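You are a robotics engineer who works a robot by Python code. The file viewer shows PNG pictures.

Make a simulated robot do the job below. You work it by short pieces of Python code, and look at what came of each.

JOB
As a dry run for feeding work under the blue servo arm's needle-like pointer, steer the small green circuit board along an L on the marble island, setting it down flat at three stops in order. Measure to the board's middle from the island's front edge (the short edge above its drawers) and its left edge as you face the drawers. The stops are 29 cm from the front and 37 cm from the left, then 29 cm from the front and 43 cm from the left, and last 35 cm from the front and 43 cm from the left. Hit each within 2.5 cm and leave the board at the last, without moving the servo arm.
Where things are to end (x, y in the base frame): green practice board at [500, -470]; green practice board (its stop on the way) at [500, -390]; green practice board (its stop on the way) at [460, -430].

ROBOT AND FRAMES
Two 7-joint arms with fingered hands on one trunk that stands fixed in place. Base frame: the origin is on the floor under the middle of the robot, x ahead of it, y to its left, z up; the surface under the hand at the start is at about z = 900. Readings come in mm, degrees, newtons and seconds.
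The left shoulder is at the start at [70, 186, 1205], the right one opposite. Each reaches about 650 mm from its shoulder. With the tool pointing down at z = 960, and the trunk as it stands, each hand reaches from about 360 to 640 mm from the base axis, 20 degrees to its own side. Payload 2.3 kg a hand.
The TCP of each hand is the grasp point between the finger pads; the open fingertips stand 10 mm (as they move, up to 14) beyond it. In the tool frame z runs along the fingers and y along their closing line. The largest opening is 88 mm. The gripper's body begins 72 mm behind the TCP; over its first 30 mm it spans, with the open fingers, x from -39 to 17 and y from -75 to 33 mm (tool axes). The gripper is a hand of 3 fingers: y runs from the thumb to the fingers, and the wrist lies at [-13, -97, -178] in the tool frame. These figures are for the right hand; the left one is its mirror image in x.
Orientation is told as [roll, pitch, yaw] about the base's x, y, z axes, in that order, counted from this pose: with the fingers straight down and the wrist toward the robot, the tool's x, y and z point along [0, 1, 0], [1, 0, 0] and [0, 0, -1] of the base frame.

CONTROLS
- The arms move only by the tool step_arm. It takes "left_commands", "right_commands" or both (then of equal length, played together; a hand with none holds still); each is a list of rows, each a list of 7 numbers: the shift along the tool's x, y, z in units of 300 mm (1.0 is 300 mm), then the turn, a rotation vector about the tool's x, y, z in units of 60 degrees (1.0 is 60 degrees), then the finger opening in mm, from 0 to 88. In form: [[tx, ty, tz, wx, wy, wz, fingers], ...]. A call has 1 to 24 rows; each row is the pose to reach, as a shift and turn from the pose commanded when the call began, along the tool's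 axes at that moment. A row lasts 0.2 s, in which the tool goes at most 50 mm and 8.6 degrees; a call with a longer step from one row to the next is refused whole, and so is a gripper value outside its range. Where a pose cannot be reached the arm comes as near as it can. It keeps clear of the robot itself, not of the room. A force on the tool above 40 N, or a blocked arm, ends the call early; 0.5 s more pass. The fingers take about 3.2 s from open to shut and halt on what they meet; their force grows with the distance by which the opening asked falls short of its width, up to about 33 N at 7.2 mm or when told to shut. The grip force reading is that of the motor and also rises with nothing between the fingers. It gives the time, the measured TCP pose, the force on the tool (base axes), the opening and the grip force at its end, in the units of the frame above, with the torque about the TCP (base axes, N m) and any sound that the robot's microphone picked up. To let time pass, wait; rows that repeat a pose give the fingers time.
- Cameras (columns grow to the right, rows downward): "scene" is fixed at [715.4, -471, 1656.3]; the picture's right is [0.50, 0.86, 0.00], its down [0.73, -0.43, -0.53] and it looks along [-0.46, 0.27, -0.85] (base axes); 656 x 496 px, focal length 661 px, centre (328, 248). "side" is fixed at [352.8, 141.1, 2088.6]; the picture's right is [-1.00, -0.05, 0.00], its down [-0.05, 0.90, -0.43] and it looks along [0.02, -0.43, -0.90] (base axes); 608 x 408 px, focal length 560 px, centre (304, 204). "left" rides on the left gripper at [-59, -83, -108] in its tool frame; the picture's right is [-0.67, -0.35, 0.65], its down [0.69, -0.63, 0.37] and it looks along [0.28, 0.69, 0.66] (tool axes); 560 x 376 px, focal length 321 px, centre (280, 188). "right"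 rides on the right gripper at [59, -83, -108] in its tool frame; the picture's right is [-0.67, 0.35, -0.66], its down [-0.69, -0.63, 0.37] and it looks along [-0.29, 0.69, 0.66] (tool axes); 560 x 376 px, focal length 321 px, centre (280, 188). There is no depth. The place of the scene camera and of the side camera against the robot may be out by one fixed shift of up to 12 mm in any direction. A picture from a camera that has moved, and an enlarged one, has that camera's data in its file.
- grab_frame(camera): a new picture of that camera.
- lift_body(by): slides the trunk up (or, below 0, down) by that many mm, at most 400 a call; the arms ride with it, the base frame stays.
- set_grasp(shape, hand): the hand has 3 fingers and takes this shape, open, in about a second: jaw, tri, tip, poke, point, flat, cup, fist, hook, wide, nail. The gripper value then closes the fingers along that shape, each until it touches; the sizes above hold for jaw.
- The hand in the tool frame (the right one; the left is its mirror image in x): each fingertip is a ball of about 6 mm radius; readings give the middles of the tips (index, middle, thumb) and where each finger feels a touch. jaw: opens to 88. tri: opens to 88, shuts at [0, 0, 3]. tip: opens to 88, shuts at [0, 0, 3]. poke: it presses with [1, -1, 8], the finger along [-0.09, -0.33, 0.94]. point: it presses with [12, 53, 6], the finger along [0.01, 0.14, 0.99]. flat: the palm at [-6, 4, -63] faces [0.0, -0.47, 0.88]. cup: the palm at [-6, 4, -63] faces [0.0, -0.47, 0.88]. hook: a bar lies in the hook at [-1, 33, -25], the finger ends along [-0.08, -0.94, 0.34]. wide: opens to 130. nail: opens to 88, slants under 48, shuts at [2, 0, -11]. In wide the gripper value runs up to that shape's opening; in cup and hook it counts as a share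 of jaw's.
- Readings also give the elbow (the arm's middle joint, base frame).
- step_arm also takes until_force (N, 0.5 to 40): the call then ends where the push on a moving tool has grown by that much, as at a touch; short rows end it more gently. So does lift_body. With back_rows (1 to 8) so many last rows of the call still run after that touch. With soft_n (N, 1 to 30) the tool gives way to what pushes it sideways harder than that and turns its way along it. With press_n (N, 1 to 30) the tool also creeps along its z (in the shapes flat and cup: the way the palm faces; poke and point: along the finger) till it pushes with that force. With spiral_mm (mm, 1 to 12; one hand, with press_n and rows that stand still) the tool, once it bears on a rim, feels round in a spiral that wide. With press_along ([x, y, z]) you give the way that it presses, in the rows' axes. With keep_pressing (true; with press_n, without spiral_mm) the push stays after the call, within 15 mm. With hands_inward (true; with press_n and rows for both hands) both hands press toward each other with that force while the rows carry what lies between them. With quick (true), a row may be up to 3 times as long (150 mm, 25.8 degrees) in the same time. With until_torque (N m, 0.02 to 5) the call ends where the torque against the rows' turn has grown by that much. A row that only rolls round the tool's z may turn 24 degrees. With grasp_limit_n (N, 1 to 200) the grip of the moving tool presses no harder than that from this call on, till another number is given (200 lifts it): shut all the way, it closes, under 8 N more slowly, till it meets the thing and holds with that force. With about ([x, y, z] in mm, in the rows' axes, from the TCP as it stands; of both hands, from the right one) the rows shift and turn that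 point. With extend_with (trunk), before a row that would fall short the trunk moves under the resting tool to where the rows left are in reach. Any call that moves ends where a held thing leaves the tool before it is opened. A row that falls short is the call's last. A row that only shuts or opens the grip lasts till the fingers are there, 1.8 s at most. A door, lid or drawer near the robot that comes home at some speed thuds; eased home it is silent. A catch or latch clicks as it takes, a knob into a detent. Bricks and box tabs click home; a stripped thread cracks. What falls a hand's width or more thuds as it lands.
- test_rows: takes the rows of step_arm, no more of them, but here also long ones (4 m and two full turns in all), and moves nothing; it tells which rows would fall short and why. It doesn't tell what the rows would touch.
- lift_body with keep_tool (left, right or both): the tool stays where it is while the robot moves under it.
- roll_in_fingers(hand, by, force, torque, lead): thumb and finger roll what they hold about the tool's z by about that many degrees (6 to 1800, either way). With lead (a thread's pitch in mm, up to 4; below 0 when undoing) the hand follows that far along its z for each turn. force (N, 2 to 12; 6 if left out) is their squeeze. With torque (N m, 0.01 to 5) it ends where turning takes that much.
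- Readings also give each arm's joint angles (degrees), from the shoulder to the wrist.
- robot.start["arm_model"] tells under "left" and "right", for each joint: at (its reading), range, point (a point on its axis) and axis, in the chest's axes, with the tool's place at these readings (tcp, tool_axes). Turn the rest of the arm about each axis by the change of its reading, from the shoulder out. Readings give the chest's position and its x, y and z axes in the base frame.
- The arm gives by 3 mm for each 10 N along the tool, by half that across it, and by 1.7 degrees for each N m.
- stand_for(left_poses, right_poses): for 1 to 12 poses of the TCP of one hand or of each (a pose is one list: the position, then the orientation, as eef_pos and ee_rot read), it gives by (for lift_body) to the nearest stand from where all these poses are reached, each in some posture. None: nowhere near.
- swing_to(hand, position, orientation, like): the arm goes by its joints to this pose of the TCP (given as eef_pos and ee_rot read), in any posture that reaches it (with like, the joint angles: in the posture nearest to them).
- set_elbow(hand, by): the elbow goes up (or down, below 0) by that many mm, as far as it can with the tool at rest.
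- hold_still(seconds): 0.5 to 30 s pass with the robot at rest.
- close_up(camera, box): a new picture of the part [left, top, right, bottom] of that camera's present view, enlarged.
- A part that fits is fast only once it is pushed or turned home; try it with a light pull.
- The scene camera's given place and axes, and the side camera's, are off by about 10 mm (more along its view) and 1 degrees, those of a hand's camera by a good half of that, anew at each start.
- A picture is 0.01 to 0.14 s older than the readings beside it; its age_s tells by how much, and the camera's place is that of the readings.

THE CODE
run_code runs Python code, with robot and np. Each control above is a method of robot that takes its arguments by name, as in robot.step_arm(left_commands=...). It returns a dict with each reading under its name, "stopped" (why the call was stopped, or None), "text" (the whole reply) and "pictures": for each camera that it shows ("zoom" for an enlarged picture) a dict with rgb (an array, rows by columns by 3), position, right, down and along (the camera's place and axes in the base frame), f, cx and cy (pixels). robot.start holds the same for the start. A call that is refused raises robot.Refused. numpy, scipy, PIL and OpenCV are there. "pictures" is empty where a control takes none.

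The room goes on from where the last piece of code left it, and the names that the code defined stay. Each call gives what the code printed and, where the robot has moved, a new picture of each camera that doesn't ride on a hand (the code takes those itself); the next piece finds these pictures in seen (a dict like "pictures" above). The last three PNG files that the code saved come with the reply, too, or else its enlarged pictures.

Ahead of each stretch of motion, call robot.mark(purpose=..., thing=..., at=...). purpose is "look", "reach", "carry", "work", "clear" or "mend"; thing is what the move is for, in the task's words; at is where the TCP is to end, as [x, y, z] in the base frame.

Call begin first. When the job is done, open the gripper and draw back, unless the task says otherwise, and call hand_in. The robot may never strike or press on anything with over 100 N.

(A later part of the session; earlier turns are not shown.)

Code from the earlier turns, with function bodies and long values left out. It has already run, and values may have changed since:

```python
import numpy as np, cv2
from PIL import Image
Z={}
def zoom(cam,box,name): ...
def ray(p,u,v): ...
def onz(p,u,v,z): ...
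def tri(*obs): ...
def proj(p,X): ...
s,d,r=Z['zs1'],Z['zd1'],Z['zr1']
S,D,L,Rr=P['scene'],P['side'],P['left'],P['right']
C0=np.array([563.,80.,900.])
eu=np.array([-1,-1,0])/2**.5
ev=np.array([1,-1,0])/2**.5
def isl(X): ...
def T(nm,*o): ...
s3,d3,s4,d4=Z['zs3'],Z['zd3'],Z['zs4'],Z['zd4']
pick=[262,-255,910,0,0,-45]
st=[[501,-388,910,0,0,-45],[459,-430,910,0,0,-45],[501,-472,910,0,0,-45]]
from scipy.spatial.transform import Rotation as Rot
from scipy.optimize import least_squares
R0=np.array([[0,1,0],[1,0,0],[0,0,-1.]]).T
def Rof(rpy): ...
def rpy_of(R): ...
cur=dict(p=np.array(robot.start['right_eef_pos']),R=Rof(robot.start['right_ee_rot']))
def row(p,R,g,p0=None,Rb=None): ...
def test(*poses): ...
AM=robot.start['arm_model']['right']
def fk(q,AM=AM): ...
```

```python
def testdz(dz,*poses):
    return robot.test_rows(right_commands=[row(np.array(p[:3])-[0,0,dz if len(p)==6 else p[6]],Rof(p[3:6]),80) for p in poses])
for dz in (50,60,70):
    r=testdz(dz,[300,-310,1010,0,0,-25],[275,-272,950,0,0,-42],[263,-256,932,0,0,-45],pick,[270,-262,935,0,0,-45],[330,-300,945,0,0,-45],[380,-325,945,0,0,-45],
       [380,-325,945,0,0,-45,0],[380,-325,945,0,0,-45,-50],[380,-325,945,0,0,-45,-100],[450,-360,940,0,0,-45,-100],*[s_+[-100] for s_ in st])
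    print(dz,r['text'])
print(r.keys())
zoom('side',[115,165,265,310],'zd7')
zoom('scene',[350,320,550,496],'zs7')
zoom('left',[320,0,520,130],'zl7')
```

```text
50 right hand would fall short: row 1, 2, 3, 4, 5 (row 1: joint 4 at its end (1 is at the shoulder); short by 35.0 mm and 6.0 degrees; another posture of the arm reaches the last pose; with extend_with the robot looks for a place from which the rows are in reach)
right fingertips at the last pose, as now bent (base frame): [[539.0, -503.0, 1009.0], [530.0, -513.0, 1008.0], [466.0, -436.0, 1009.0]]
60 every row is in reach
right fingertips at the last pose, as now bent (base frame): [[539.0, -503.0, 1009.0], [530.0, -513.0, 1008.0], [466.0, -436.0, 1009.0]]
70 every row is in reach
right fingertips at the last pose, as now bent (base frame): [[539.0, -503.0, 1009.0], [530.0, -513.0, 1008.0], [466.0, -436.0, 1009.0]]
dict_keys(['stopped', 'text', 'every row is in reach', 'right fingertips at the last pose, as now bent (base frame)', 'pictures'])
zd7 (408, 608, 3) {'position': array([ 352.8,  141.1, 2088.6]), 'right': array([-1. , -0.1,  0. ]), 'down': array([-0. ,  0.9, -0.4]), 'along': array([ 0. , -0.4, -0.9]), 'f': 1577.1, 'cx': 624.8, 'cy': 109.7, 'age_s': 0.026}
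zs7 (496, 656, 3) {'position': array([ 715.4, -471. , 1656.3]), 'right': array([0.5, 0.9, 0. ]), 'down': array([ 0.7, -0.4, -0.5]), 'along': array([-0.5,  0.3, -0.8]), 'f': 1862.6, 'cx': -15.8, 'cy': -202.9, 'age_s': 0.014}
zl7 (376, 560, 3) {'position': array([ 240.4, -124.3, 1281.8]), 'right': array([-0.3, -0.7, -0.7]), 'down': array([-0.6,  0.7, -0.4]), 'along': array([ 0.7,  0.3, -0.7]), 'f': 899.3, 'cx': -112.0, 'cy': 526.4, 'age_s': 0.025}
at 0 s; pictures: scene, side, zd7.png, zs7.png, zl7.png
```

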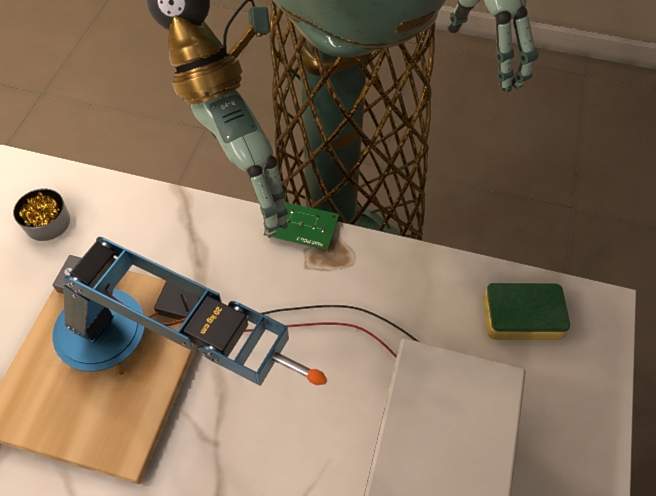

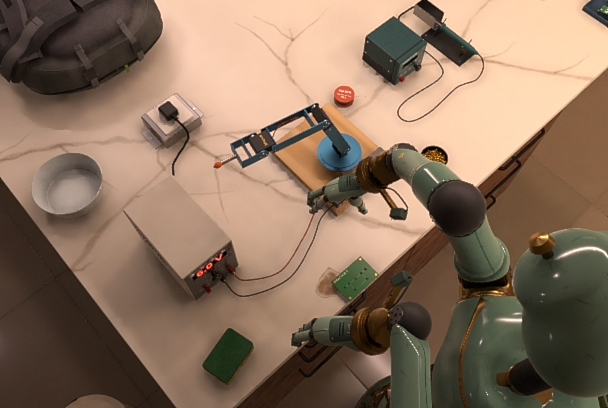

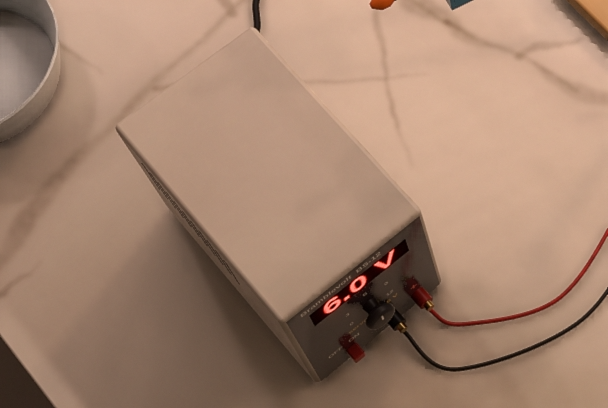

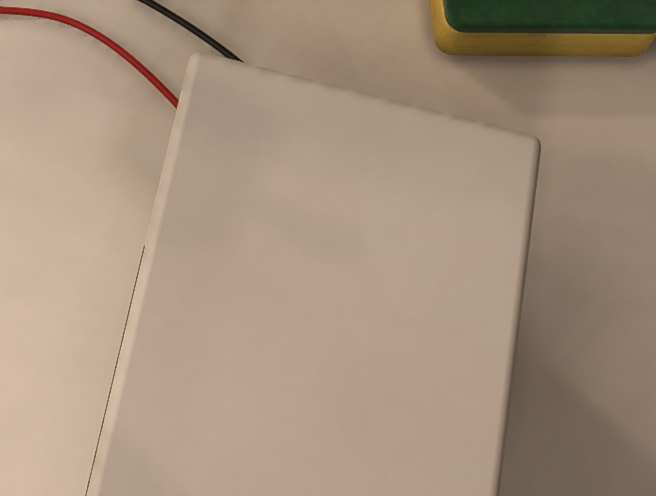

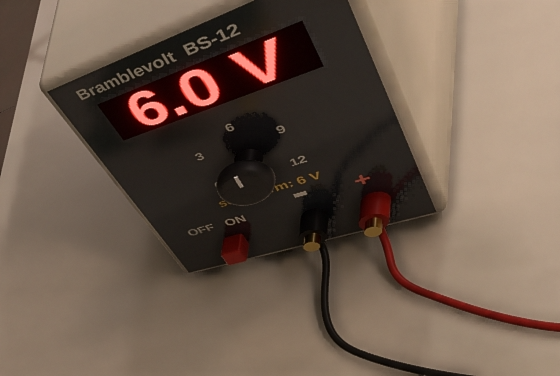

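```python
s7,d7,l7=Z['zs7'],Z['zd7'],Z['zl7']
T('psu TFR',(s7,190,53),(d7,421,213))
T('psu TFL',(s7,541,139),(d7,285,322))
T('psu TFL',(s7,541,139),(d7,285,322),(l7,42,90))
T('psu BFR',(d7,441,285),(l7,443,211))
T('psu BFR hands',(Rr,210,130),(l7,443,211))
T('red plug',(d7,430,304),(l7,373,230))
T('red plug hands',(Rr,201,104),(l7,373,230))
print(isl(onz(s7,84,495,1048)),isl(onz(d7,252,27,1048)))
T('cable',(s4,228,200),(d4,205,97))
zoom('side',[370,185,425,230],'zd8')
zoom('scene',[215,0,295,60],'zs8')
zoom('side',[298,175,378,225],'zd9')
```

```text
psu TFR [ 517.3 -268.9 1047.4] [2.2, 2.2] isl [279.  214.4 147.4]
psu TFL [ 603.6 -182.7 1047.1] [0.2, 0.2] isl [157.  214.5 147.1]
psu TFL [ 603.7 -184.5 1050.8] [0.4, 2.9, 2.8] isl [158.3 215.8 150.8]
psu BFR [ 518.7 -266.6  908.8] [4.2, 4.2] isl [276.4 213.8   8.8]
psu BFR hands [ 535.2 -279.6  891.5] [2.6, 2.6] isl [273.9 234.6  -8.5]
red plug [ 523.2 -242.   927.6] [1.9, 1.9] isl [255.8 199.5  27.6]
red plug hands [ 537.6 -250.1  912. ] [1.3, 1.3] isl [251.4 215.5  12. ]
[283.4 369.7 148. ] [276.7 416.4 148. ]
cable [ 387.3 -497.8 1157.4] [0.5, 0.5] isl [532.8 284.3 257.4]
zd8 (408, 608, 3) {'position': array([ 352.8,  141.1, 2088.6]), 'right': array([-1. , -0.1,  0. ]), 'down': array([-0. ,  0.9, -0.4]), 'along': array([ 0. , -0.4, -0.9]), 'f': 5081.7, 'cx': -543.7, 'cy': 172.3, 'age_s': 0.026}
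zs8 (496, 656, 3) {'position': array([ 715.4, -471. , 1656.3]), 'right': array([0.5, 0.9, 0. ]), 'down': array([ 0.7, -0.4, -0.5]), 'along': array([-0.5,  0.3, -0.8]), 'f': 5419.7, 'cx': 926.6, 'cy': 2033.6, 'age_s': 0.014}
zd9 (408, 608, 3) {'position': array([ 352.8,  141.1, 2088.6]), 'right': array([-1. , -0.1,  0. ]), 'down': array([-0. ,  0.9, -0.4]), 'along': array([ 0. , -0.4, -0.9]), 'f': 4259.7, 'cx': 45.6, 'cy': 234.4, 'age_s': 0.026}
at 0 s; pictures: zd8.png, zs8.png, zd9.png
```

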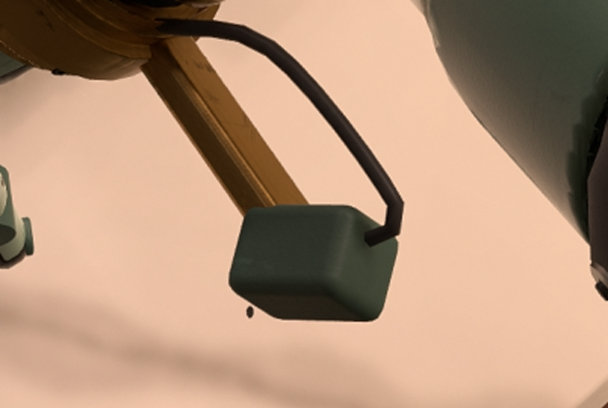

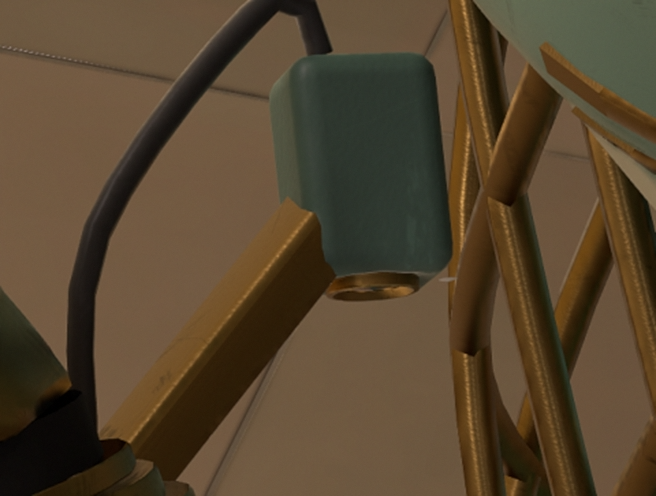

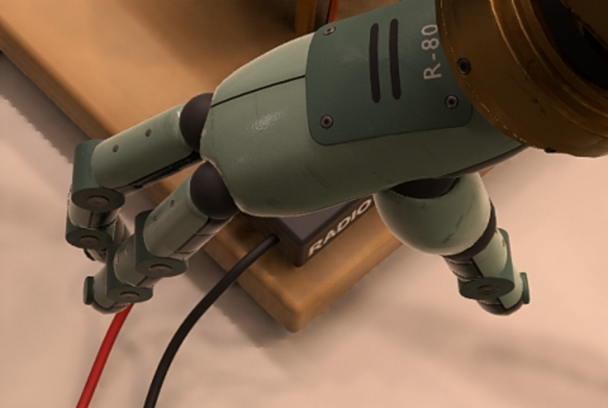

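```python
from scipy.interpolate import PchipInterpolator, CubicSpline
cur=dict(p=np.array(robot.start['right_eef_pos']),R=Rof(robot.start['right_ee_rot']),g=88.)
def plan(way,n,ease=True):
    # way: list of [x,y,z,r,p,yaw,g]; smooth path from the commanded pose
    W=np.array([[*cur['p'],*rpy_of(cur['R']),cur['g']]]+[list(w) for w in way],float)
    dl=np.maximum(np.linalg.norm(np.diff(W[:,:3],axis=0),axis=1),4*np.linalg.norm(np.diff(W[:,3:6],axis=0),axis=1))+1e-3
    s=np.r_[0,np.cumsum(dl)];s/=s[-1]
    f=PchipInterpolator(s,W,axis=0);t=np.arange(1,n+1)/n
    if ease: t=0.35*t+0.65*(3*t**2-2*t**3)
    return f(t)
def rows_of(Q): return [row(q[:3],Rof(q[3:6]),np.clip(q[6],0,88)) for q in Q]
def show(r):
    print('stopped:',r['stopped'])
    print('\n'.join(l for l in r['text'].split('\n') if not l.startswith('left_') and not l.startswith('chest axes')))
def go(Q,**kw):
    r=robot.step_arm(right_commands=rows_of(Q),**kw)
    if r['stopped'] is None: cur.update(p=np.array(Q[-1][:3]),R=Rof(Q[-1][3:6]),g=float(Q[-1][6]))
    else: cur.update(p=np.array(r['right_eef_pos']),R=Rof(r['right_ee_rot']),g=float(Q[-1][6]))
    show(r); return r
def wrist(q): return np.array(q[:3])+Rof(q[3:6])@np.array([-13,-97,-178.])
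Q=plan([[300,-310,1010,0,0,-24,86],[276,-273,956,0,0,-41,84],[264,-257,938,0,0,-45,84]],9)
for q in Q: print(q,np.linalg.norm(wrist(q)-[70,-186,1273]).round())
robot.mark(purpose='reach',thing='green circuit board',at=[262,-255,910])
r=robot.lift_body(by=68,keep_tool='right'); show(r)
cur.update(p=np.array(r['right_eef_pos']),R=Rof(r['right_ee_rot']))
Q=plan([[300,-310,1010,0,0,-24,86],[276,-273,956,0,0,-41,84],[264,-257,938,0,0,-45,84]],9)
t=robot.test_rows(right_commands=rows_of(Q)); print(t['text'])
if 'every row is in reach' in t['text']:
    r=go(Q); print(r['pictures'].keys())
    H1=robot.grab_frame(camera='right')['pictures']['right']; Image.fromarray(H1['rgb']).resize((1120,752),Image.LANCZOS).save('h1.png')
    zoom('scene',[245,170,375,280],'zs10'); zoom('side',[310,235,410,315],'zd10')
```

```text
[ 308.9 -331.3 1084.6    0.1    0.1   -3.    87.8] 209.0
[ 307.9 -328.3 1066.9    0.1    0.1   -7.8   87.4] 202.0
[ 305.6 -322.6 1045.1    0.     0.   -13.8   86.9] 194.0
[ 302.1 -314.5 1021.6    0.     0.   -20.6   86.3] 188.0
[ 296.9 -304.2  998.2    0.     0.   -27.7   85.6] 186.0
[ 287.5 -289.6  976.7    0.     0.   -34.8   84.5] 186.0
[ 277.6 -275.2  958.8    0.     0.   -40.3   84. ] 189.0
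[ 269.5 -264.2  945.7    0.     0.   -43.4   84. ] 193.0
[ 264. -257.  938.    0.    0.  -45.   84.] 196.0
stopped: None
time_s: 1.6
right_eef_pos: [310.3, -333.6, 1094.5]
right_ee_rot: [0.2, 0.2, 0.0]
right_ft_force: [-1.0, -0.8, 0.6]
right_torque: [0.0, -0.04, 0.04]
right_grip_width: 87.8
right_grip_force: 0.0
right_shape: jaw
right_fingertips: [[5.0, 49.5, 2.6], [-8.7, 50.8, 2.8], [-0.1, -50.8, 1.1]]
right_joint angles: [148.5, 7.7, -51.0, 135.5, -74.5, 46.0, 38.1]
right_elbow: [200.4, -234.1, 1456.3]
trunk travel left (down, up): [-831.0, 9.0]
chest position: [4.2, -2.7, 1273.5]
every row is in reach
right fingertips at the last pose, as now bent (base frame): [[302.0, -287.0, 937.0], [293.0, -297.0, 936.0], [228.0, -220.0, 938.0]]
stopped: None
time_s: 4.6
right_eef_pos: [263.7, -255.0, 938.5]
right_ee_rot: [0.0, -0.3, -45.0]
right_ft_force: [0.2, 1.2, 0.8]
right_torque: [-0.04, 0.04, -0.03]
right_grip_width: 78.7
right_grip_force: 0.1
right_shape: jaw
right_fingertips: [[4.8, 48.5, 1.8], [-9.3, 48.1, 2.8], [0.2, -49.3, 1.3]]
right_joint angles: [100.7, -3.3, -4.2, 141.0, 24.1, 68.5, 34.0]
right_elbow: [298.2, -175.3, 1297.5]
right joints allow a turn about the tool's z of: [320.0, -180.0]
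trunk travel left (down, up): [-831.0, 9.0]
chest position: [4.2, -2.4, 1272.6]
dict_keys([])
zs10 (496, 656, 3) {'position': array([ 715.4, -471. , 1656.3]), 'right': array([0.5, 0.9, 0. ]), 'down': array([ 0.7, -0.4, -0.5]), 'along': array([-0.5,  0.3, -0.8]), 'f': 2980.2, 'cx': 409.2, 'cy': 351.7, 'age_s': 0.033}
zd10 (408, 608, 3) {'position': array([ 352.8,  141.1, 2088.6]), 'right': array([-1. , -0.1,  0. ]), 'down': array([-0. ,  0.9, -0.4]), 'along': array([ 0. , -0.4, -0.9]), 'f': 2858.5, 'cx': 18.4, 'cy': -158.1, 'age_s': 0.046}
at 5 s; pictures: scene, side, h1.png, zs10.png, zd10.png
```

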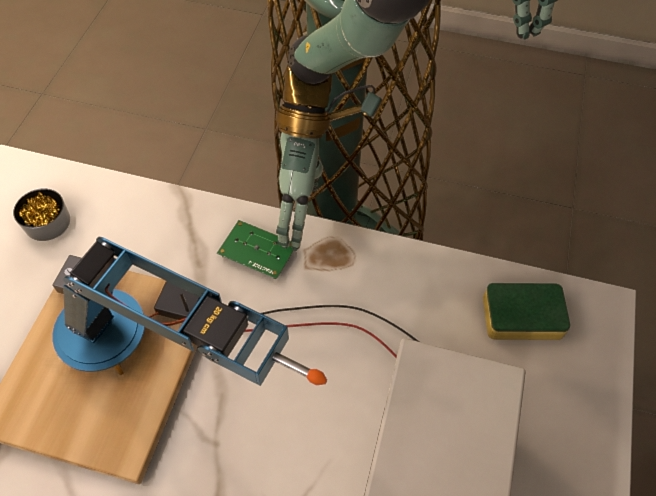

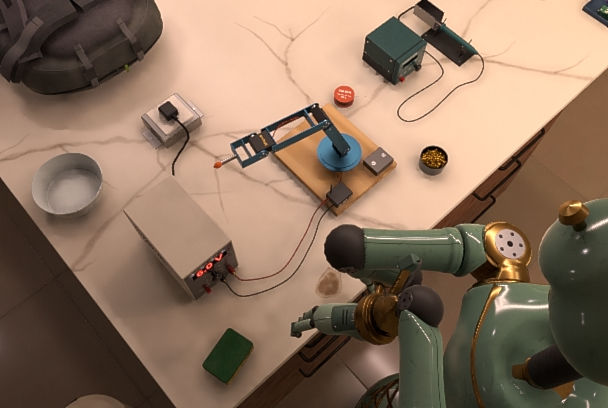

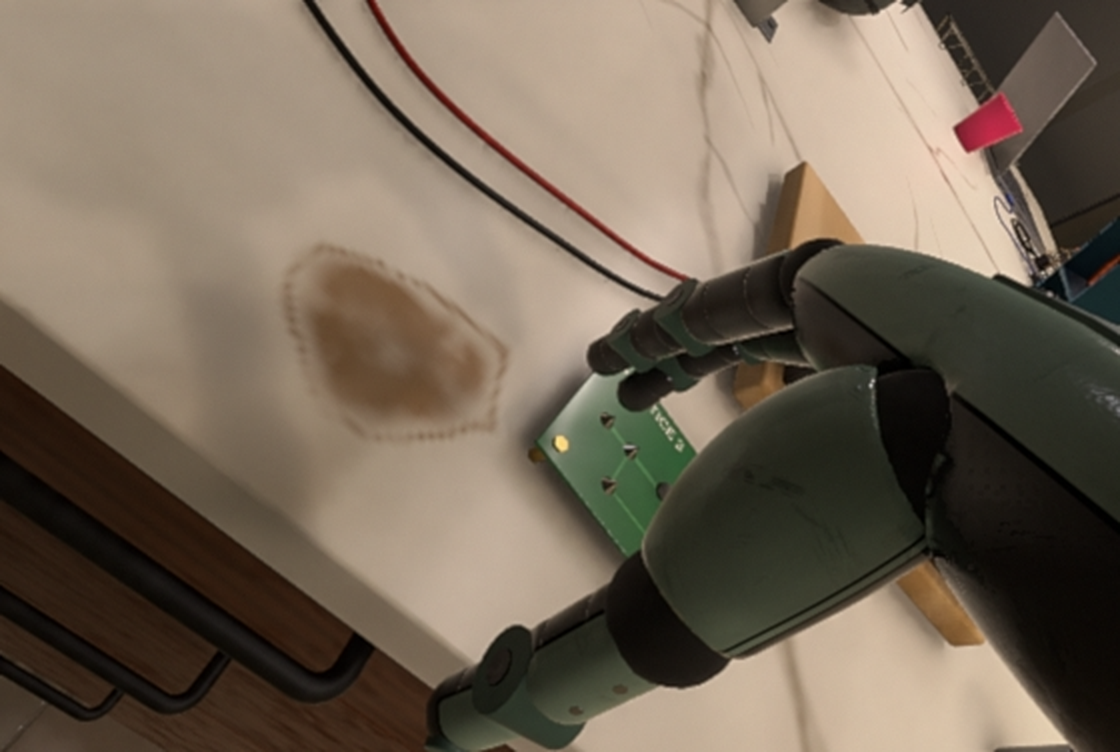

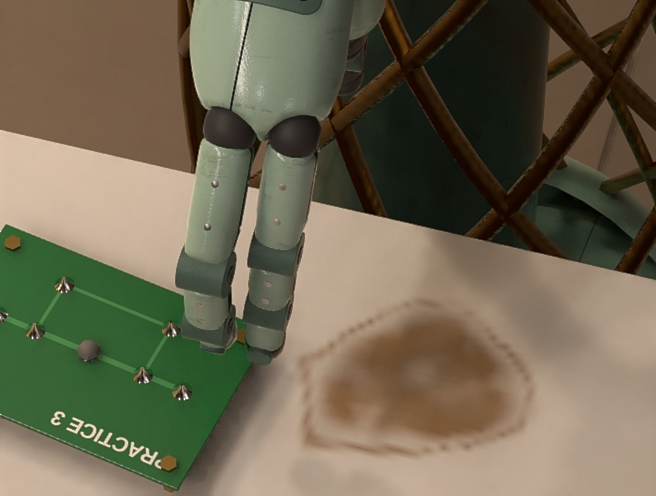

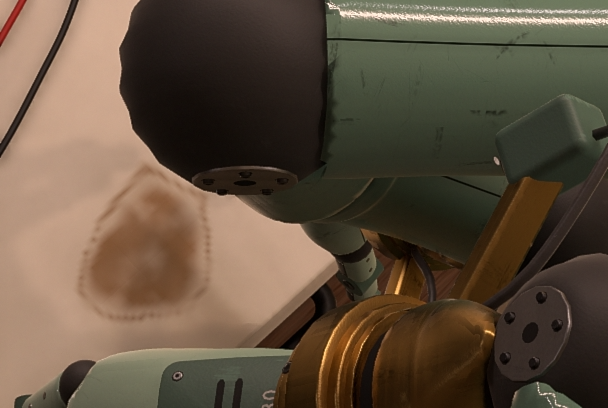

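```python
print(r['text'])
zoom('scene',[205,205,315,290],'zs11')
zoom('right',[250,165,370,290],'zr11')
L1=robot.grab_frame(camera='left')['pictures']['left']; Image.fromarray(L1['rgb']).resize((1120,752),Image.LANCZOS).save('l1.png')
```

```text
time_s: 4.6
left_eef_pos: [322.8, -65.9, 1242.6]
left_ee_rot: [0.1, 0.1, 0.1]
left_ft_force: [0.1, -0.2, -0.1]
left_torque: [0.03, 0.01, 0.03]
left_grip_width: 87.6
left_grip_force: 0.1
left_shape: jaw
left_fingertips: [[-5.3, 48.5, 2.0], [8.8, 50.2, 3.7], [-0.1, -50.7, 0.8]]
left_joint angles: [140.0, -0.9, 85.2, 100.3, 101.9, 82.9, -80.2]
left_elbow: [216.9, 158.9, 1444.8]
right_eef_pos: [263.7, -255.0, 938.5]
right_ee_rot: [0.0, -0.3, -45.0]
right_ft_force: [0.2, 1.2, 0.8]
right_torque: [-0.04, 0.04, -0.03]
right_grip_width: 78.7
right_grip_force: 0.1
right_shape: jaw
right_fingertips: [[4.8, 48.5, 1.8], [-9.3, 48.1, 2.8], [0.2, -49.3, 1.3]]
right_joint angles: [100.7, -3.3, -4.2, 141.0, 24.1, 68.5, 34.0]
right_elbow: [298.2, -175.3, 1297.5]
right joints allow a turn about the tool's z of: [320.0, -180.0]
trunk travel left (down, up): [-831.0, 9.0]
chest position: [4.2, -2.4, 1272.6]
chest axes: [[1.0, 0.0, -0.004], [0.0, 1.0, 0.0015], [0.004, -0.0015, 1.0]]
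zs11 (496, 656, 3) {'position': array([ 715.4, -471. , 1656.3]), 'right': array([0.5, 0.9, 0. ]), 'down': array([ 0.7, -0.4, -0.5]), 'along': array([-0.5,  0.3, -0.8]), 'f': 3856.8, 'cx': 724.8, 'cy': 250.9, 'age_s': 0.033}
zr11 (376, 560, 3) {'position': array([ 245. , -155.8, 1046.7]), 'right': array([-0.2, -0.7,  0.7]), 'down': array([-0.9, -0. , -0.4]), 'along': array([ 0.3, -0.7, -0.7]), 'f': 966.1, 'cx': 189.8, 'cy': 69.2, 'age_s': 0.019}
at 5 s; pictures: zs11.png, zr11.png, l1.png
```

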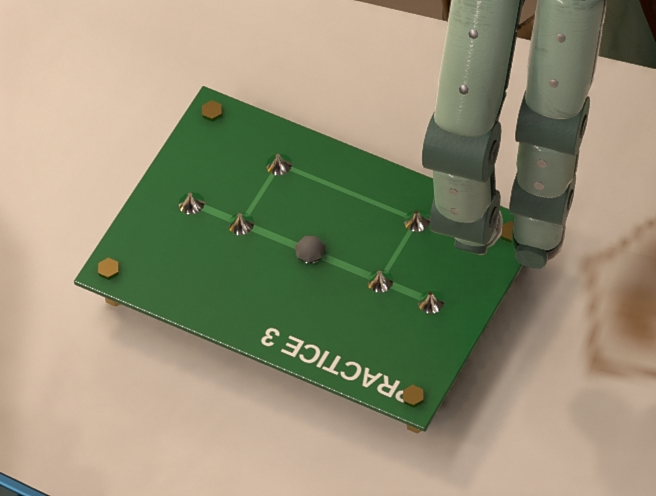

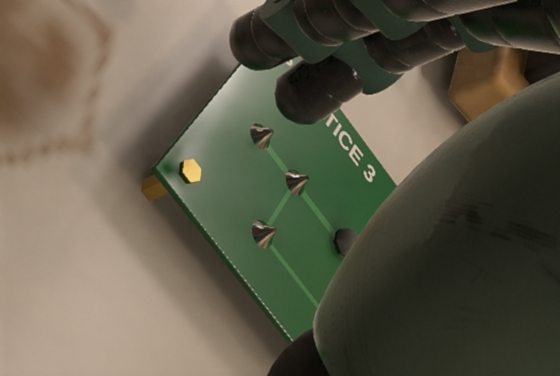

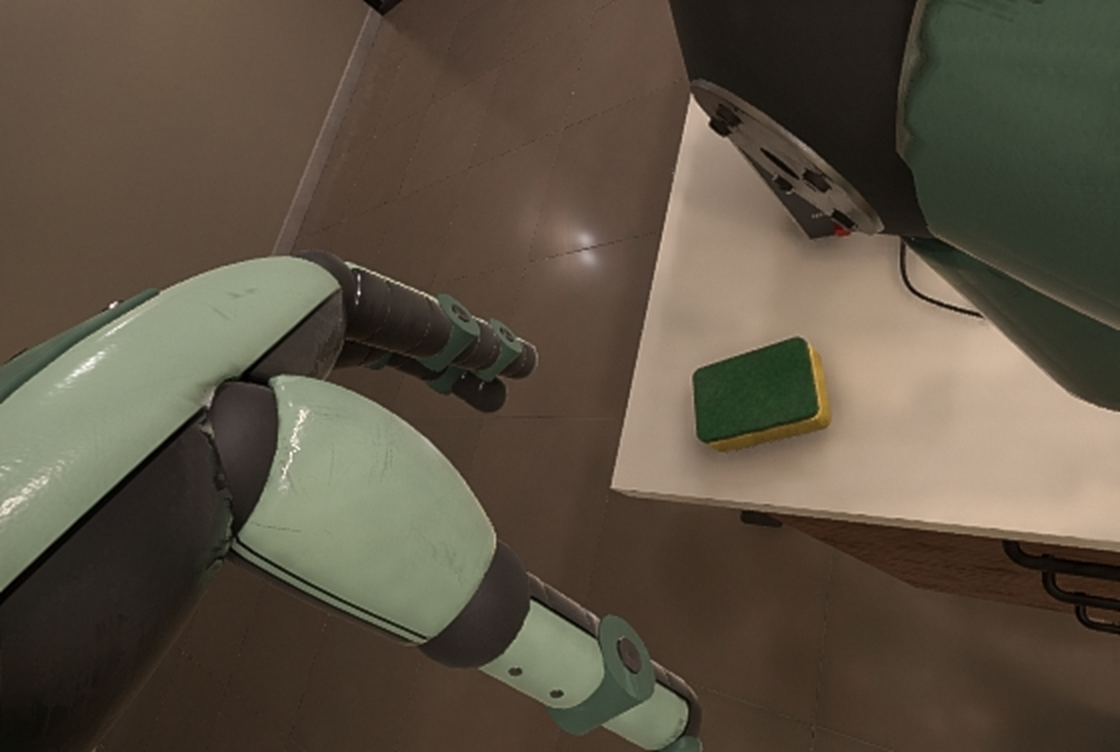

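```python
s11,r11,s6,d6=Z['zs11'],Z['zr11'],Z['zs6'],Z['zd6']
def tips(r): return np.array(r['right_eef_pos'])+np.array(r['right_fingertips'])@Rof(r['right_ee_rot']).T
tp=tips(r);print(tp)
def overlay(p,pts,name,rad=6,sc=1):
    im=cv2.resize(p['rgb'].copy(),None,fx=sc,fy=sc,interpolation=cv2.INTER_CUBIC)
    for X in pts:
        uv=proj(p,X)*sc; rr=rad*p['f']*sc/((X-p['position'])@p['along'])
        cv2.circle(im,(int(round(uv[0])),int(round(uv[1]))),max(int(round(rr)),1),(0,255,255),1,cv2.LINE_AA)
    Image.fromarray(im).save(name)
overlay(s11,tp,'o1.png');overlay(r11,tp,'o2.png');overlay(H1,tp,'o3.png',sc=2)
print([proj(s11,X) for X in tp],[proj(r11,X) for X in tp])
cs=[onz(s11,*uv,909.5) for uv in [(204,86),(74,282),(426,428)]]
print(cs,np.linalg.norm(cs[0]-cs[1]),np.linalg.norm(cs[2]-cs[1]),(cs[0]+cs[2])/2,isl((cs[0]+cs[2])/2))
print('yaw',np.degrees(np.arctan2(*(cs[1]-cs[0])[[1,0]])),np.degrees(np.arctan2(*(cs[2]-cs[1])[[1,0]]))-90)
print('screw FL scene',onz(s11,505,230,910),'hand',onz(r11,190,171,912),tri((s11,505,230),(r11,190,171)))
print('hand cones',[onz(r11,*uv,913) for uv in [(261,136),(296,182),(263,234)]])
print('scene cones',[onz(s11,*uv,910.5) for uv in [(431,304),(380,283),(416,223)]])
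a,b=onz(r11,152,170,911.6),onz(r11,291,340,911.6);print(a,b,np.degrees(np.arctan2(*(a-b)[[1,0]]))-90)
print('stain corner two hand views',tri((Rr,90,260.5),(H1,254,177.5)),onz(Z['zs10'],305,445,897.5))
print('island corner two left views',tri((L,281,234),(L1,305.5,243.5)))
```

```text
[[ 301.4 -285.9  937. ]
 [ 291.1 -295.6  936. ]
 [ 229.  -220.   936.9]]
[array([506. , 248.4]), array([445.5, 235.5]), array([606.5, -99.2])] [array([235.5,  33.1]), array([280.,  88.]), array([ -1.7, 568.2])]
[array([ 210.4, -318.6,  909.5]), array([ 244.2, -368. ,  909.5]), array([ 318.1, -316.6,  909.5])] 59.80035048708119 90.01412665586307 [ 264.2 -317.6  909.5] [492.4  69.9   9.5]
yaw -55.61762929150402 -55.196859196170394
screw FL scene [ 281.4 -276.8  910. ] hand [ 282.4 -290.9  912. ] (array([ 283. , -280.8,  918.9]), [3.7, 3.7])
hand cones [array([ 289.2, -313.7,  913. ]), array([ 278.5, -321.2,  913. ]), array([ 268. , -306.3,  913. ])]
scene cones [array([ 290.7, -300.8,  910.5]), array([ 280. , -308.2,  910.5]), array([ 269.8, -293.6,  910.5])]
[ 283.  -281.2  911.6] [ 246.3 -308.1  911.6] -53.803915374646735
stain corner two hand views (array([ 317.6, -286.4,  903.1]), [2.5, 2.5]) [ 317.4 -275.   897.5]
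island corner two left views (array([562.6,  79.3, 900.6]), [0.2, 0.2])
at 5 s; pictures: o1.png, o2.png, o3.png
```

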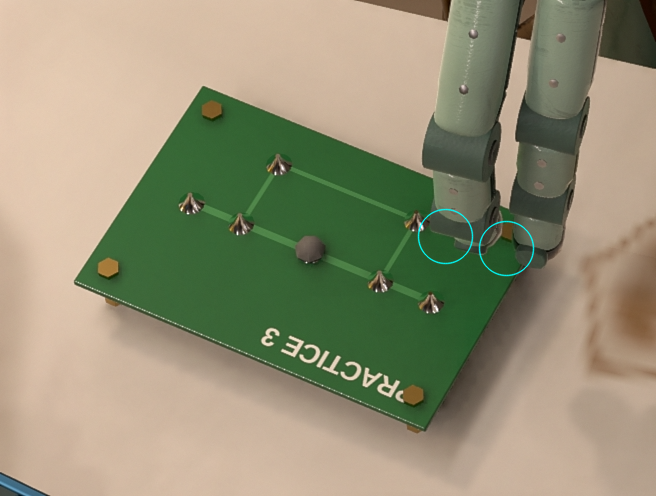

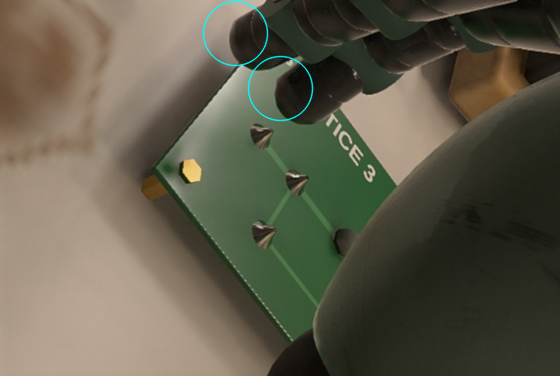

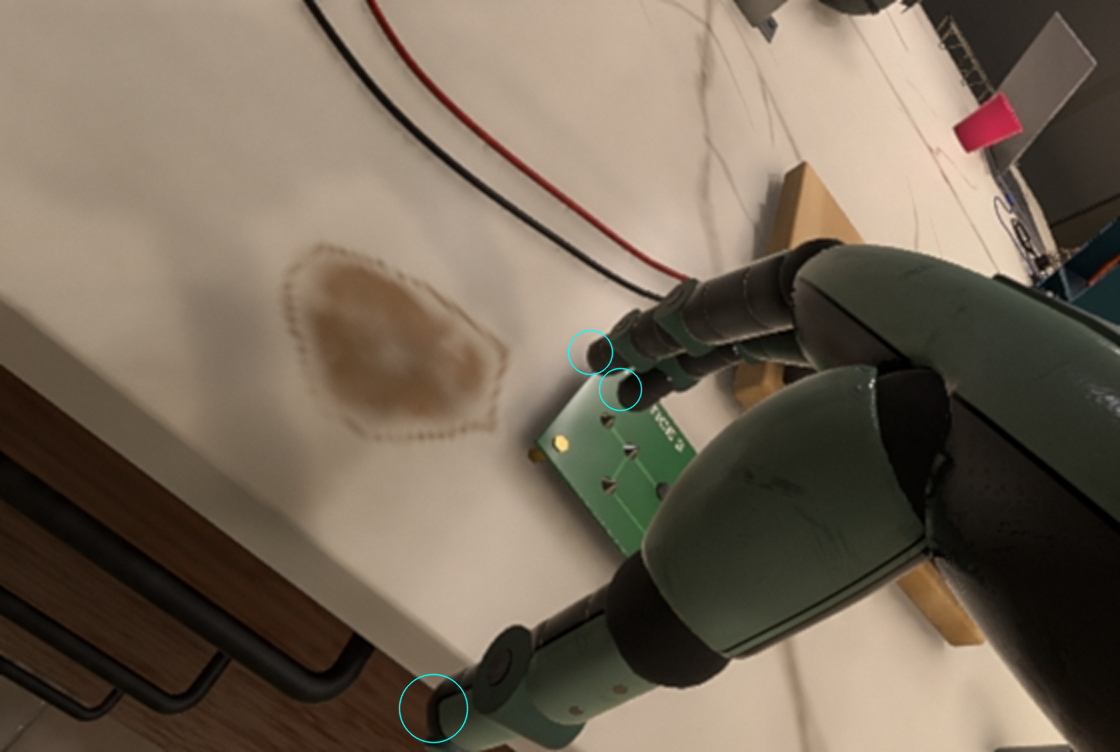

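```python
print('hand corrected screw',onz(r11,190-25,171-6,912),'scene corrected',onz(s11,505-27,230+11,912),tri((s11,505-27,230+11),(r11,165,165)))
cs=[onz(s11,uv[0]-27,uv[1]+11,911.6) for uv in [(204,86),(74,282),(426,428)]];print((cs[0]+cs[2])/2)
yaw=-55.2
G=np.array([265.3,-325,910.5])+Rof([0,0,yaw])@np.array([-2.5,0,0]);print(G)
robot.mark(purpose='reach',thing='green circuit board',at=list(map(float,G)))
Q=plan([[G[0],-305,935,0,0,-53,80],[G[0],G[1]+2,929,0,0,yaw,78],[G[0],G[1],921,0,0,yaw,78]],6)
print(Q)
t=robot.test_rows(right_commands=rows_of(Q)); print(t['text'])
if 'every row is in reach' in t['text']:
    r=go(Q)
    H2=robot.grab_frame(camera='right')['pictures']['right']; Image.fromarray(H2['rgb']).resize((1120,752),Image.LANCZOS).save('h2.png')
    zoom('scene',[205,205,315,290],'zs12'); zoom('right',[180,140,370,376],'zr12')
```

```text
hand corrected screw [ 283.8 -284.5  912. ] scene corrected [ 282.1 -284.   912. ] (array([ 283.2, -284. ,  913. ]), [0.5, 0.5])
[ 265.1 -324.7  911.6]
[ 263.2 -326.4  910.5]
[[ 263.8 -265.3  937.9    0.     0.   -46.6   83.4]
 [ 263.5 -279.2  937.3    0.     0.   -49.1   82.3]
 [ 263.3 -295.5  936.     0.     0.   -51.7   80.9]
 [ 263.2 -312.4  933.9    0.     0.   -53.9   79.2]
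 [ 263.2 -324.5  929.     0.     0.   -55.2   78. ]
 [ 263.2 -326.4  921.     0.     0.   -55.2   78. ]]
every row is in reach
right fingertips at the last pose, as now bent (base frame): [[294.0, -362.0, 920.0], [283.0, -370.0, 919.0], [235.0, -285.0, 921.0]]
stopped: None
time_s: 6.2
right_eef_pos: [262.5, -325.0, 921.6]
right_ee_rot: [0.0, 0.0, -55.0]
right_ft_force: [-0.3, 0.3, 0.3]
right_torque: [0.0, -0.02, 0.03]
right_grip_width: 79.1
right_grip_force: 0.0
right_shape: jaw
right_fingertips: [[5.2, 41.7, 4.7], [-8.8, 44.9, 2.9], [0.6, -45.3, 2.5]]
right_joint angles: [98.2, 8.4, -14.7, 132.0, 15.3, 60.9, 37.0]
right_elbow: [294.4, -225.9, 1283.7]
right joints allow a turn about the tool's z of: [240.0, -230.0]
trunk travel left (down, up): [-831.0, 9.0]
chest position: [4.6, -2.3, 1274.1]
zs12 (496, 656, 3) {'position': array([ 715.4, -471. , 1656.3]), 'right': array([0.5, 0.9, 0. ]), 'down': array([ 0.7, -0.4, -0.5]), 'along': array([-0.5,  0.3, -0.8]), 'f': 3856.8, 'cx': 724.8, 'cy': 250.9, 'age_s': 0.037}
zr12 (376, 560, 3) {'position': array([ 263.5, -223.5, 1028.7]), 'right': array([-0.3, -0.7,  0.7]), 'down': array([-0.9,  0.1, -0.4]), 'along': array([ 0.2, -0.7, -0.7]), 'f': 511.7, 'cx': 288.0, 'cy': 76.5, 'age_s': 0.022}
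at 6 s; pictures: scene, side, h2.png, zs12.png, zr12.png
```

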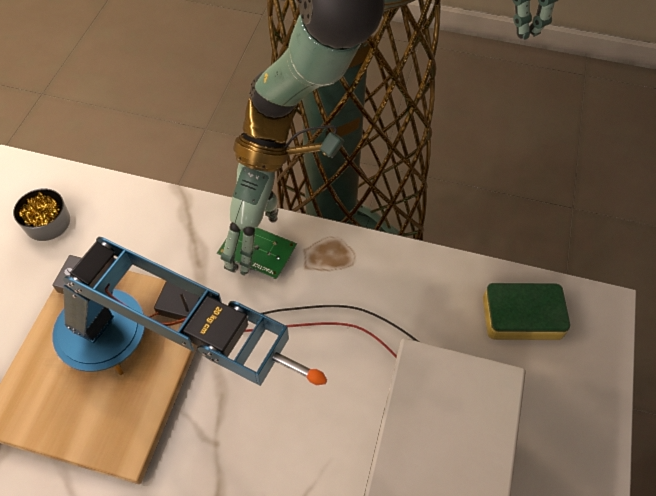

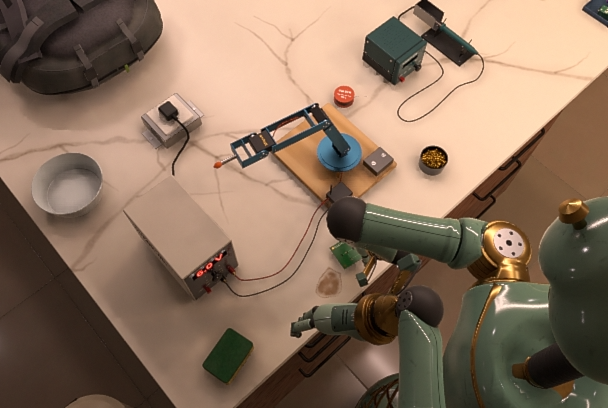

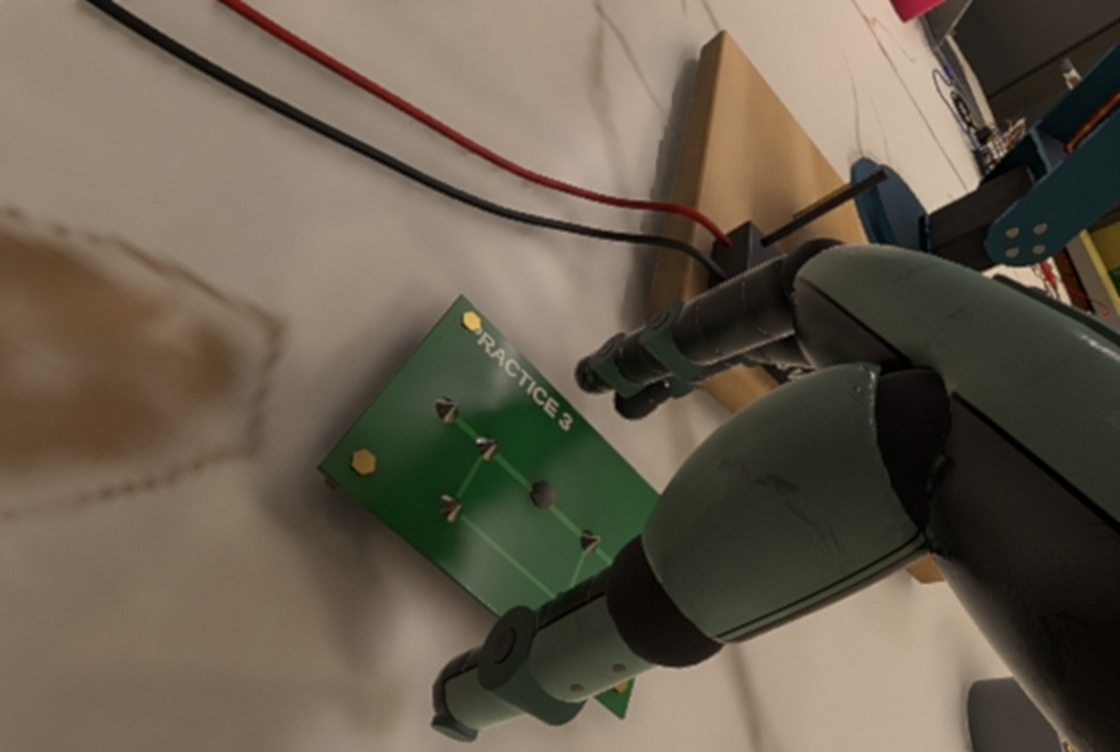

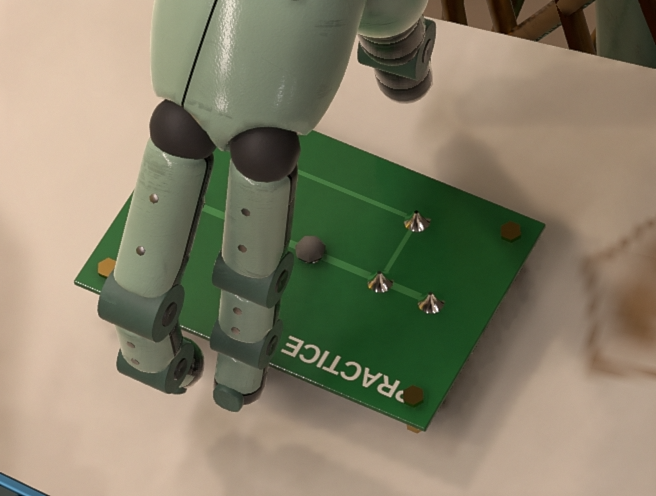

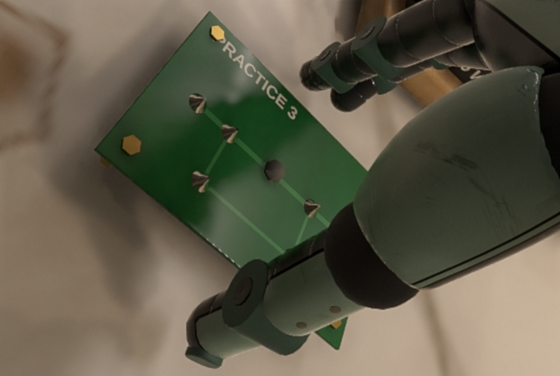

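```python
r2=r; s12=Z['zs12']; tp1=tp; tp2=tips(r2)
def adj(p,x):
    A=np.array([p['right'],p['down'],p['along']]).T; q=dict(p)
    q['position']=np.array(p['position'])+A@x[:3]; B=A@Rot.from_rotvec(np.radians(x[3:6])).as_matrix()
    q['right'],q['down'],q['along']=B.T; return q
def bpt(b,a,c,dz=0): # a: left+, c: back+
    y=np.radians(b[3]); return np.array(b[:3])+c*np.array([np.cos(y),np.sin(y),0])+a*np.array([-np.sin(y),np.cos(y),0])+[0,0,dz]
def res(x):
    h,sc,sd=x[:6],x[6:12],x[12:18]; b=x[18:22]; b0=np.array([x[22],x[23],b[2],x[24]]); stn=np.array([x[25],x[26],x[27]]); wd=x[28:31]
    o=[]
    def add(p,c,X,uv,sig): o.extend((proj(adj(p,c),X)-np.array(uv))/sig)
    for ac,uv in [((45,30),(462,294)),((45,-30),(317,467)),((-45,-30),(624,718)),((39,24),(471,320)),((39,-24),(363,461))]: add(H2,h,bpt(b,*ac),np.array(uv)/2,.7)
    for ac,uv in [((45,-30),(152,170)),((39,-24),(190,171))]: add(r11,h,bpt(b,*ac),uv,4)
    for ac,uv in [((45,30),(426,428)),((45,-30),(546,225)),((-45,-30),(204,86)),((-45,30),(74,282))]: add(s12,sc,bpt(b,*ac),uv,1.5)
    for ac,uv in [((45,30),(477,361)),((45,-30),(560,104)),((-45,30),(9,254))]: add(s6,sc,bpt(b0,*ac),uv,1.5)
    for ac,uv in [((45,30),(95,237)),((45,-30),(237,386)),((-45,30),(315,43)),((-45,-30),(457,185))]: add(d6,sd,bpt(b0,*ac),uv,1.5)
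    for ac,uv in [((45,30),(86,114)),((-45,30),(91,348))]: add(Z['zr1'],h,bpt(b0,*ac),uv,2)
    add(Rr,h,stn,(90,260.5),1.5);add(H1,h,stn,(254,177.5),2);add(H2,h,stn,(142.5,163),2);add(Z['zs10'],sc,stn,(305,445),4)
    add(H1,h,tp1[0],(607/2,355/2),1.5);add(H1,h,tp1[1],(637/2,391/2),1.5);add(H1,h,tp1[2],(460/2,714/2),2.5)
    add(H2,h,tp2[0],(594/2,375/2),1.5);add(H2,h,tp2[1],(633/2,400/2),1.5);add(H2,h,tp2[2],(465/2,693/2),2.5)
    add(s11,sc,tp1[0],(537,236),4);add(s11,sc,tp1[1],(473,224),4)
    add(s12,sc,tp2[0],(238,380),4);add(s12,sc,tp2[1],(176,362),4);add(s12,sc,tp2[2],(404,75),4)
    o.extend(h[:3]/4);o.extend(h[3:]/.6);o.extend(sc[:3]/10);o.extend(sc[3:]/.8);o.extend(sd[:3]/10);o.extend(sd[3:]/.8);o.extend(wd)
    return np.array(o)
x0=np.r_[np.zeros(18),265,-325,911.6,-55,262,-255,-45,317,-282,900,0,0,0]
sol=least_squares(res,x0);X=sol.x;sd_=np.sqrt(np.diag(np.linalg.inv(sol.jac.T@sol.jac)))
print(X[:6],X[6:12],X[12:18]);print('board',X[18:22],sd_[18:22],'stain',X[25:28],sd_[25:28]);print(sol.fun)
zoom('right',[270,140,360,225],'zr13');zoom('right',[200,290,320,376],'zr14');zoom('side',[320,225,400,295],'zd13')
```

```text
[-4.3 -0.  -1.2  0.2  0.1 -0.4] [-2.1  6.2 -6.4  0.3 -0.3 -0.9] [ 3.3 -3.3  8.6  0.2 -0.1 -0.4]
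board [ 265.8 -326.6  911.7  -54.4] [0.3 0.4 0.5 0.3] stain [ 318.2 -283.3  900.3] [0.7 0.8 1.3]
[ 0.5 -1.4  1.3 -1.2  1.2  0.9 -1.4  1.8 -1.4  1.2 -0.1 -1.4 -1.4 -0.2 -0.5  0.9  0.  -0.5 -0.2  0.4  0.3  0.3 -0.2  0.5 -0.1 -0.5  0.  -0.6  0.
 -0.1  0.5 -0.4 -0.6  0.2  0.1  0.4  0.3 -0.3  0.3 -0.6 -0.3  0.4 -0.3 -1.   0.   0.1 -0.4 -0.1 -0.7  0.  -1.   0.2 -0.9 -1.4  0.5  0.6  0.9  0.6
  1.1 -0.2  0.1 -0.1  1.1 -0.5  0.3 -0.5  0.1 -0.2  0.3  0.3 -1.1 -0.  -0.3  0.4  0.1 -0.6 -0.2  0.6 -0.6  0.3 -0.4 -1.1  0.3 -0.3  0.9  0.2 -0.2
 -0.5  0.   0.   0. ]
zr13 (376, 560, 3) {'position': array([ 263.5, -223.5, 1028.7]), 'right': array([-0.3, -0.7,  0.7]), 'down': array([-0.9,  0.1, -0.4]), 'along': array([ 0.2, -0.7, -0.7]), 'f': 1420.7, 'cx': 125.2, 'cy': 212.3, 'age_s': 0.022}
zr14 (376, 560, 3) {'position': array([ 263.5, -223.5, 1028.7]), 'right': array([-0.3, -0.7,  0.7]), 'down': array([-0.9,  0.1, -0.4]), 'along': array([ 0.2, -0.7, -0.7]), 'f': 1404.2, 'cx': 367.4, 'cy': -446.0, 'age_s': 0.022}
zd13 (408, 608, 3) {'position': array([ 352.8,  141.1, 2088.6]), 'right': array([-1. , -0.1,  0. ]), 'down': array([-0. ,  0.9, -0.4]), 'along': array([ 0. , -0.4, -0.9]), 'f': 3266.8, 'cx': -22.4, 'cy': -122.4, 'age_s': 0.016}
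at 6 s; pictures: zr13.png, zr14.png, zd13.png
```

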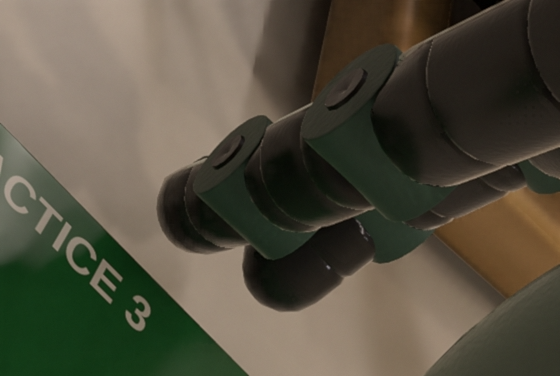

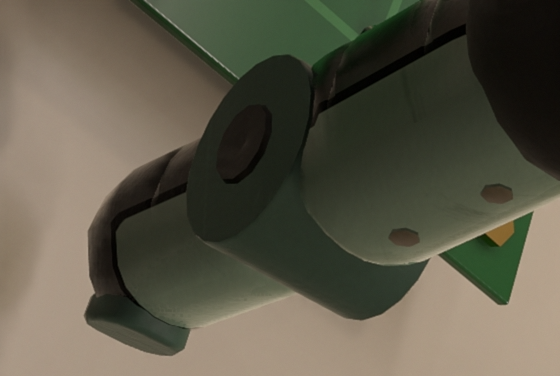

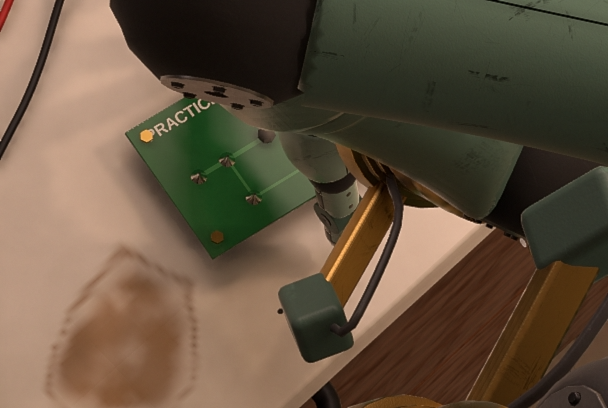

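```python
CAL=dict(h=X[:6].copy(),sc=X[6:12].copy(),sd=X[12:18].copy())
yaw=-54.6
Q=np.array([[264.4,-328.4,917,0,0,yaw,75],[264.9,-329.2,913.5,0,0,yaw,72],[264.9,-329.2,911.9,0,0,yaw,70],[264.9,-329.2,911.9,0,0,yaw,50],[264.9,-329.2,911.9,0,0,yaw,50]])
r=go(Q,grasp_limit_n=8)
H3=robot.grab_frame(camera='right')['pictures']['right']; Image.fromarray(H3['rgb']).resize((1120,752),Image.LANCZOS).save('h3.png')
zoom('scene',[205,205,315,290],'zs14'); zoom('right',[150,130,370,376],'zr15')
```

```text
stopped: stopped in row 5 (right hand): the held thing left the tool; the commanded pose is now the measured one
time_s: 8.8
right_eef_pos: [265.7, -328.9, 912.9]
right_ee_rot: [-0.2, -0.1, -54.5]
right_ft_force: [0.5, -0.2, 0.2]
right_mean force: [0.28, -0.04, -0.13]
right_torque: [0.0, -0.02, 0.01]
right_grip_width: 51.2
right_grip_force: 0.1
right_shape: jaw
right_fingertips: [[5.1, 32.2, 3.7], [-9.3, 30.7, 3.2], [0.0, -32.1, 2.9]]
right_joint angles: [96.3, 9.0, -14.7, 129.4, 14.8, 60.4, 36.7]
right_elbow: [296.1, -225.7, 1275.7]
right joints allow a turn about the tool's z of: [250.0, -260.0]
trunk travel left (down, up): [-832.0, 8.0]
chest position: [4.5, -2.2, 1274.1]
stopped in row 5 (right hand): the held thing left the tool; the commanded pose is now the measured one
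zs14 (496, 656, 3) {'position': array([ 715.4, -471. , 1656.3]), 'right': array([0.5, 0.9, 0. ]), 'down': array([ 0.7, -0.4, -0.5]), 'along': array([-0.5,  0.3, -0.8]), 'f': 3856.8, 'cx': 724.8, 'cy': 250.9, 'age_s': 0.029}
zr15 (376, 560, 3) {'position': array([ 264.9, -225.9, 1021.1]), 'right': array([-0.3, -0.7,  0.7]), 'down': array([-0.9,  0.1, -0.4]), 'along': array([ 0.2, -0.7, -0.7]), 'f': 490.9, 'cx': 310.6, 'cy': 88.7, 'age_s': 0.014}
at 9 s; pictures: scene, side, h3.png, zs14.png, zr15.png
```

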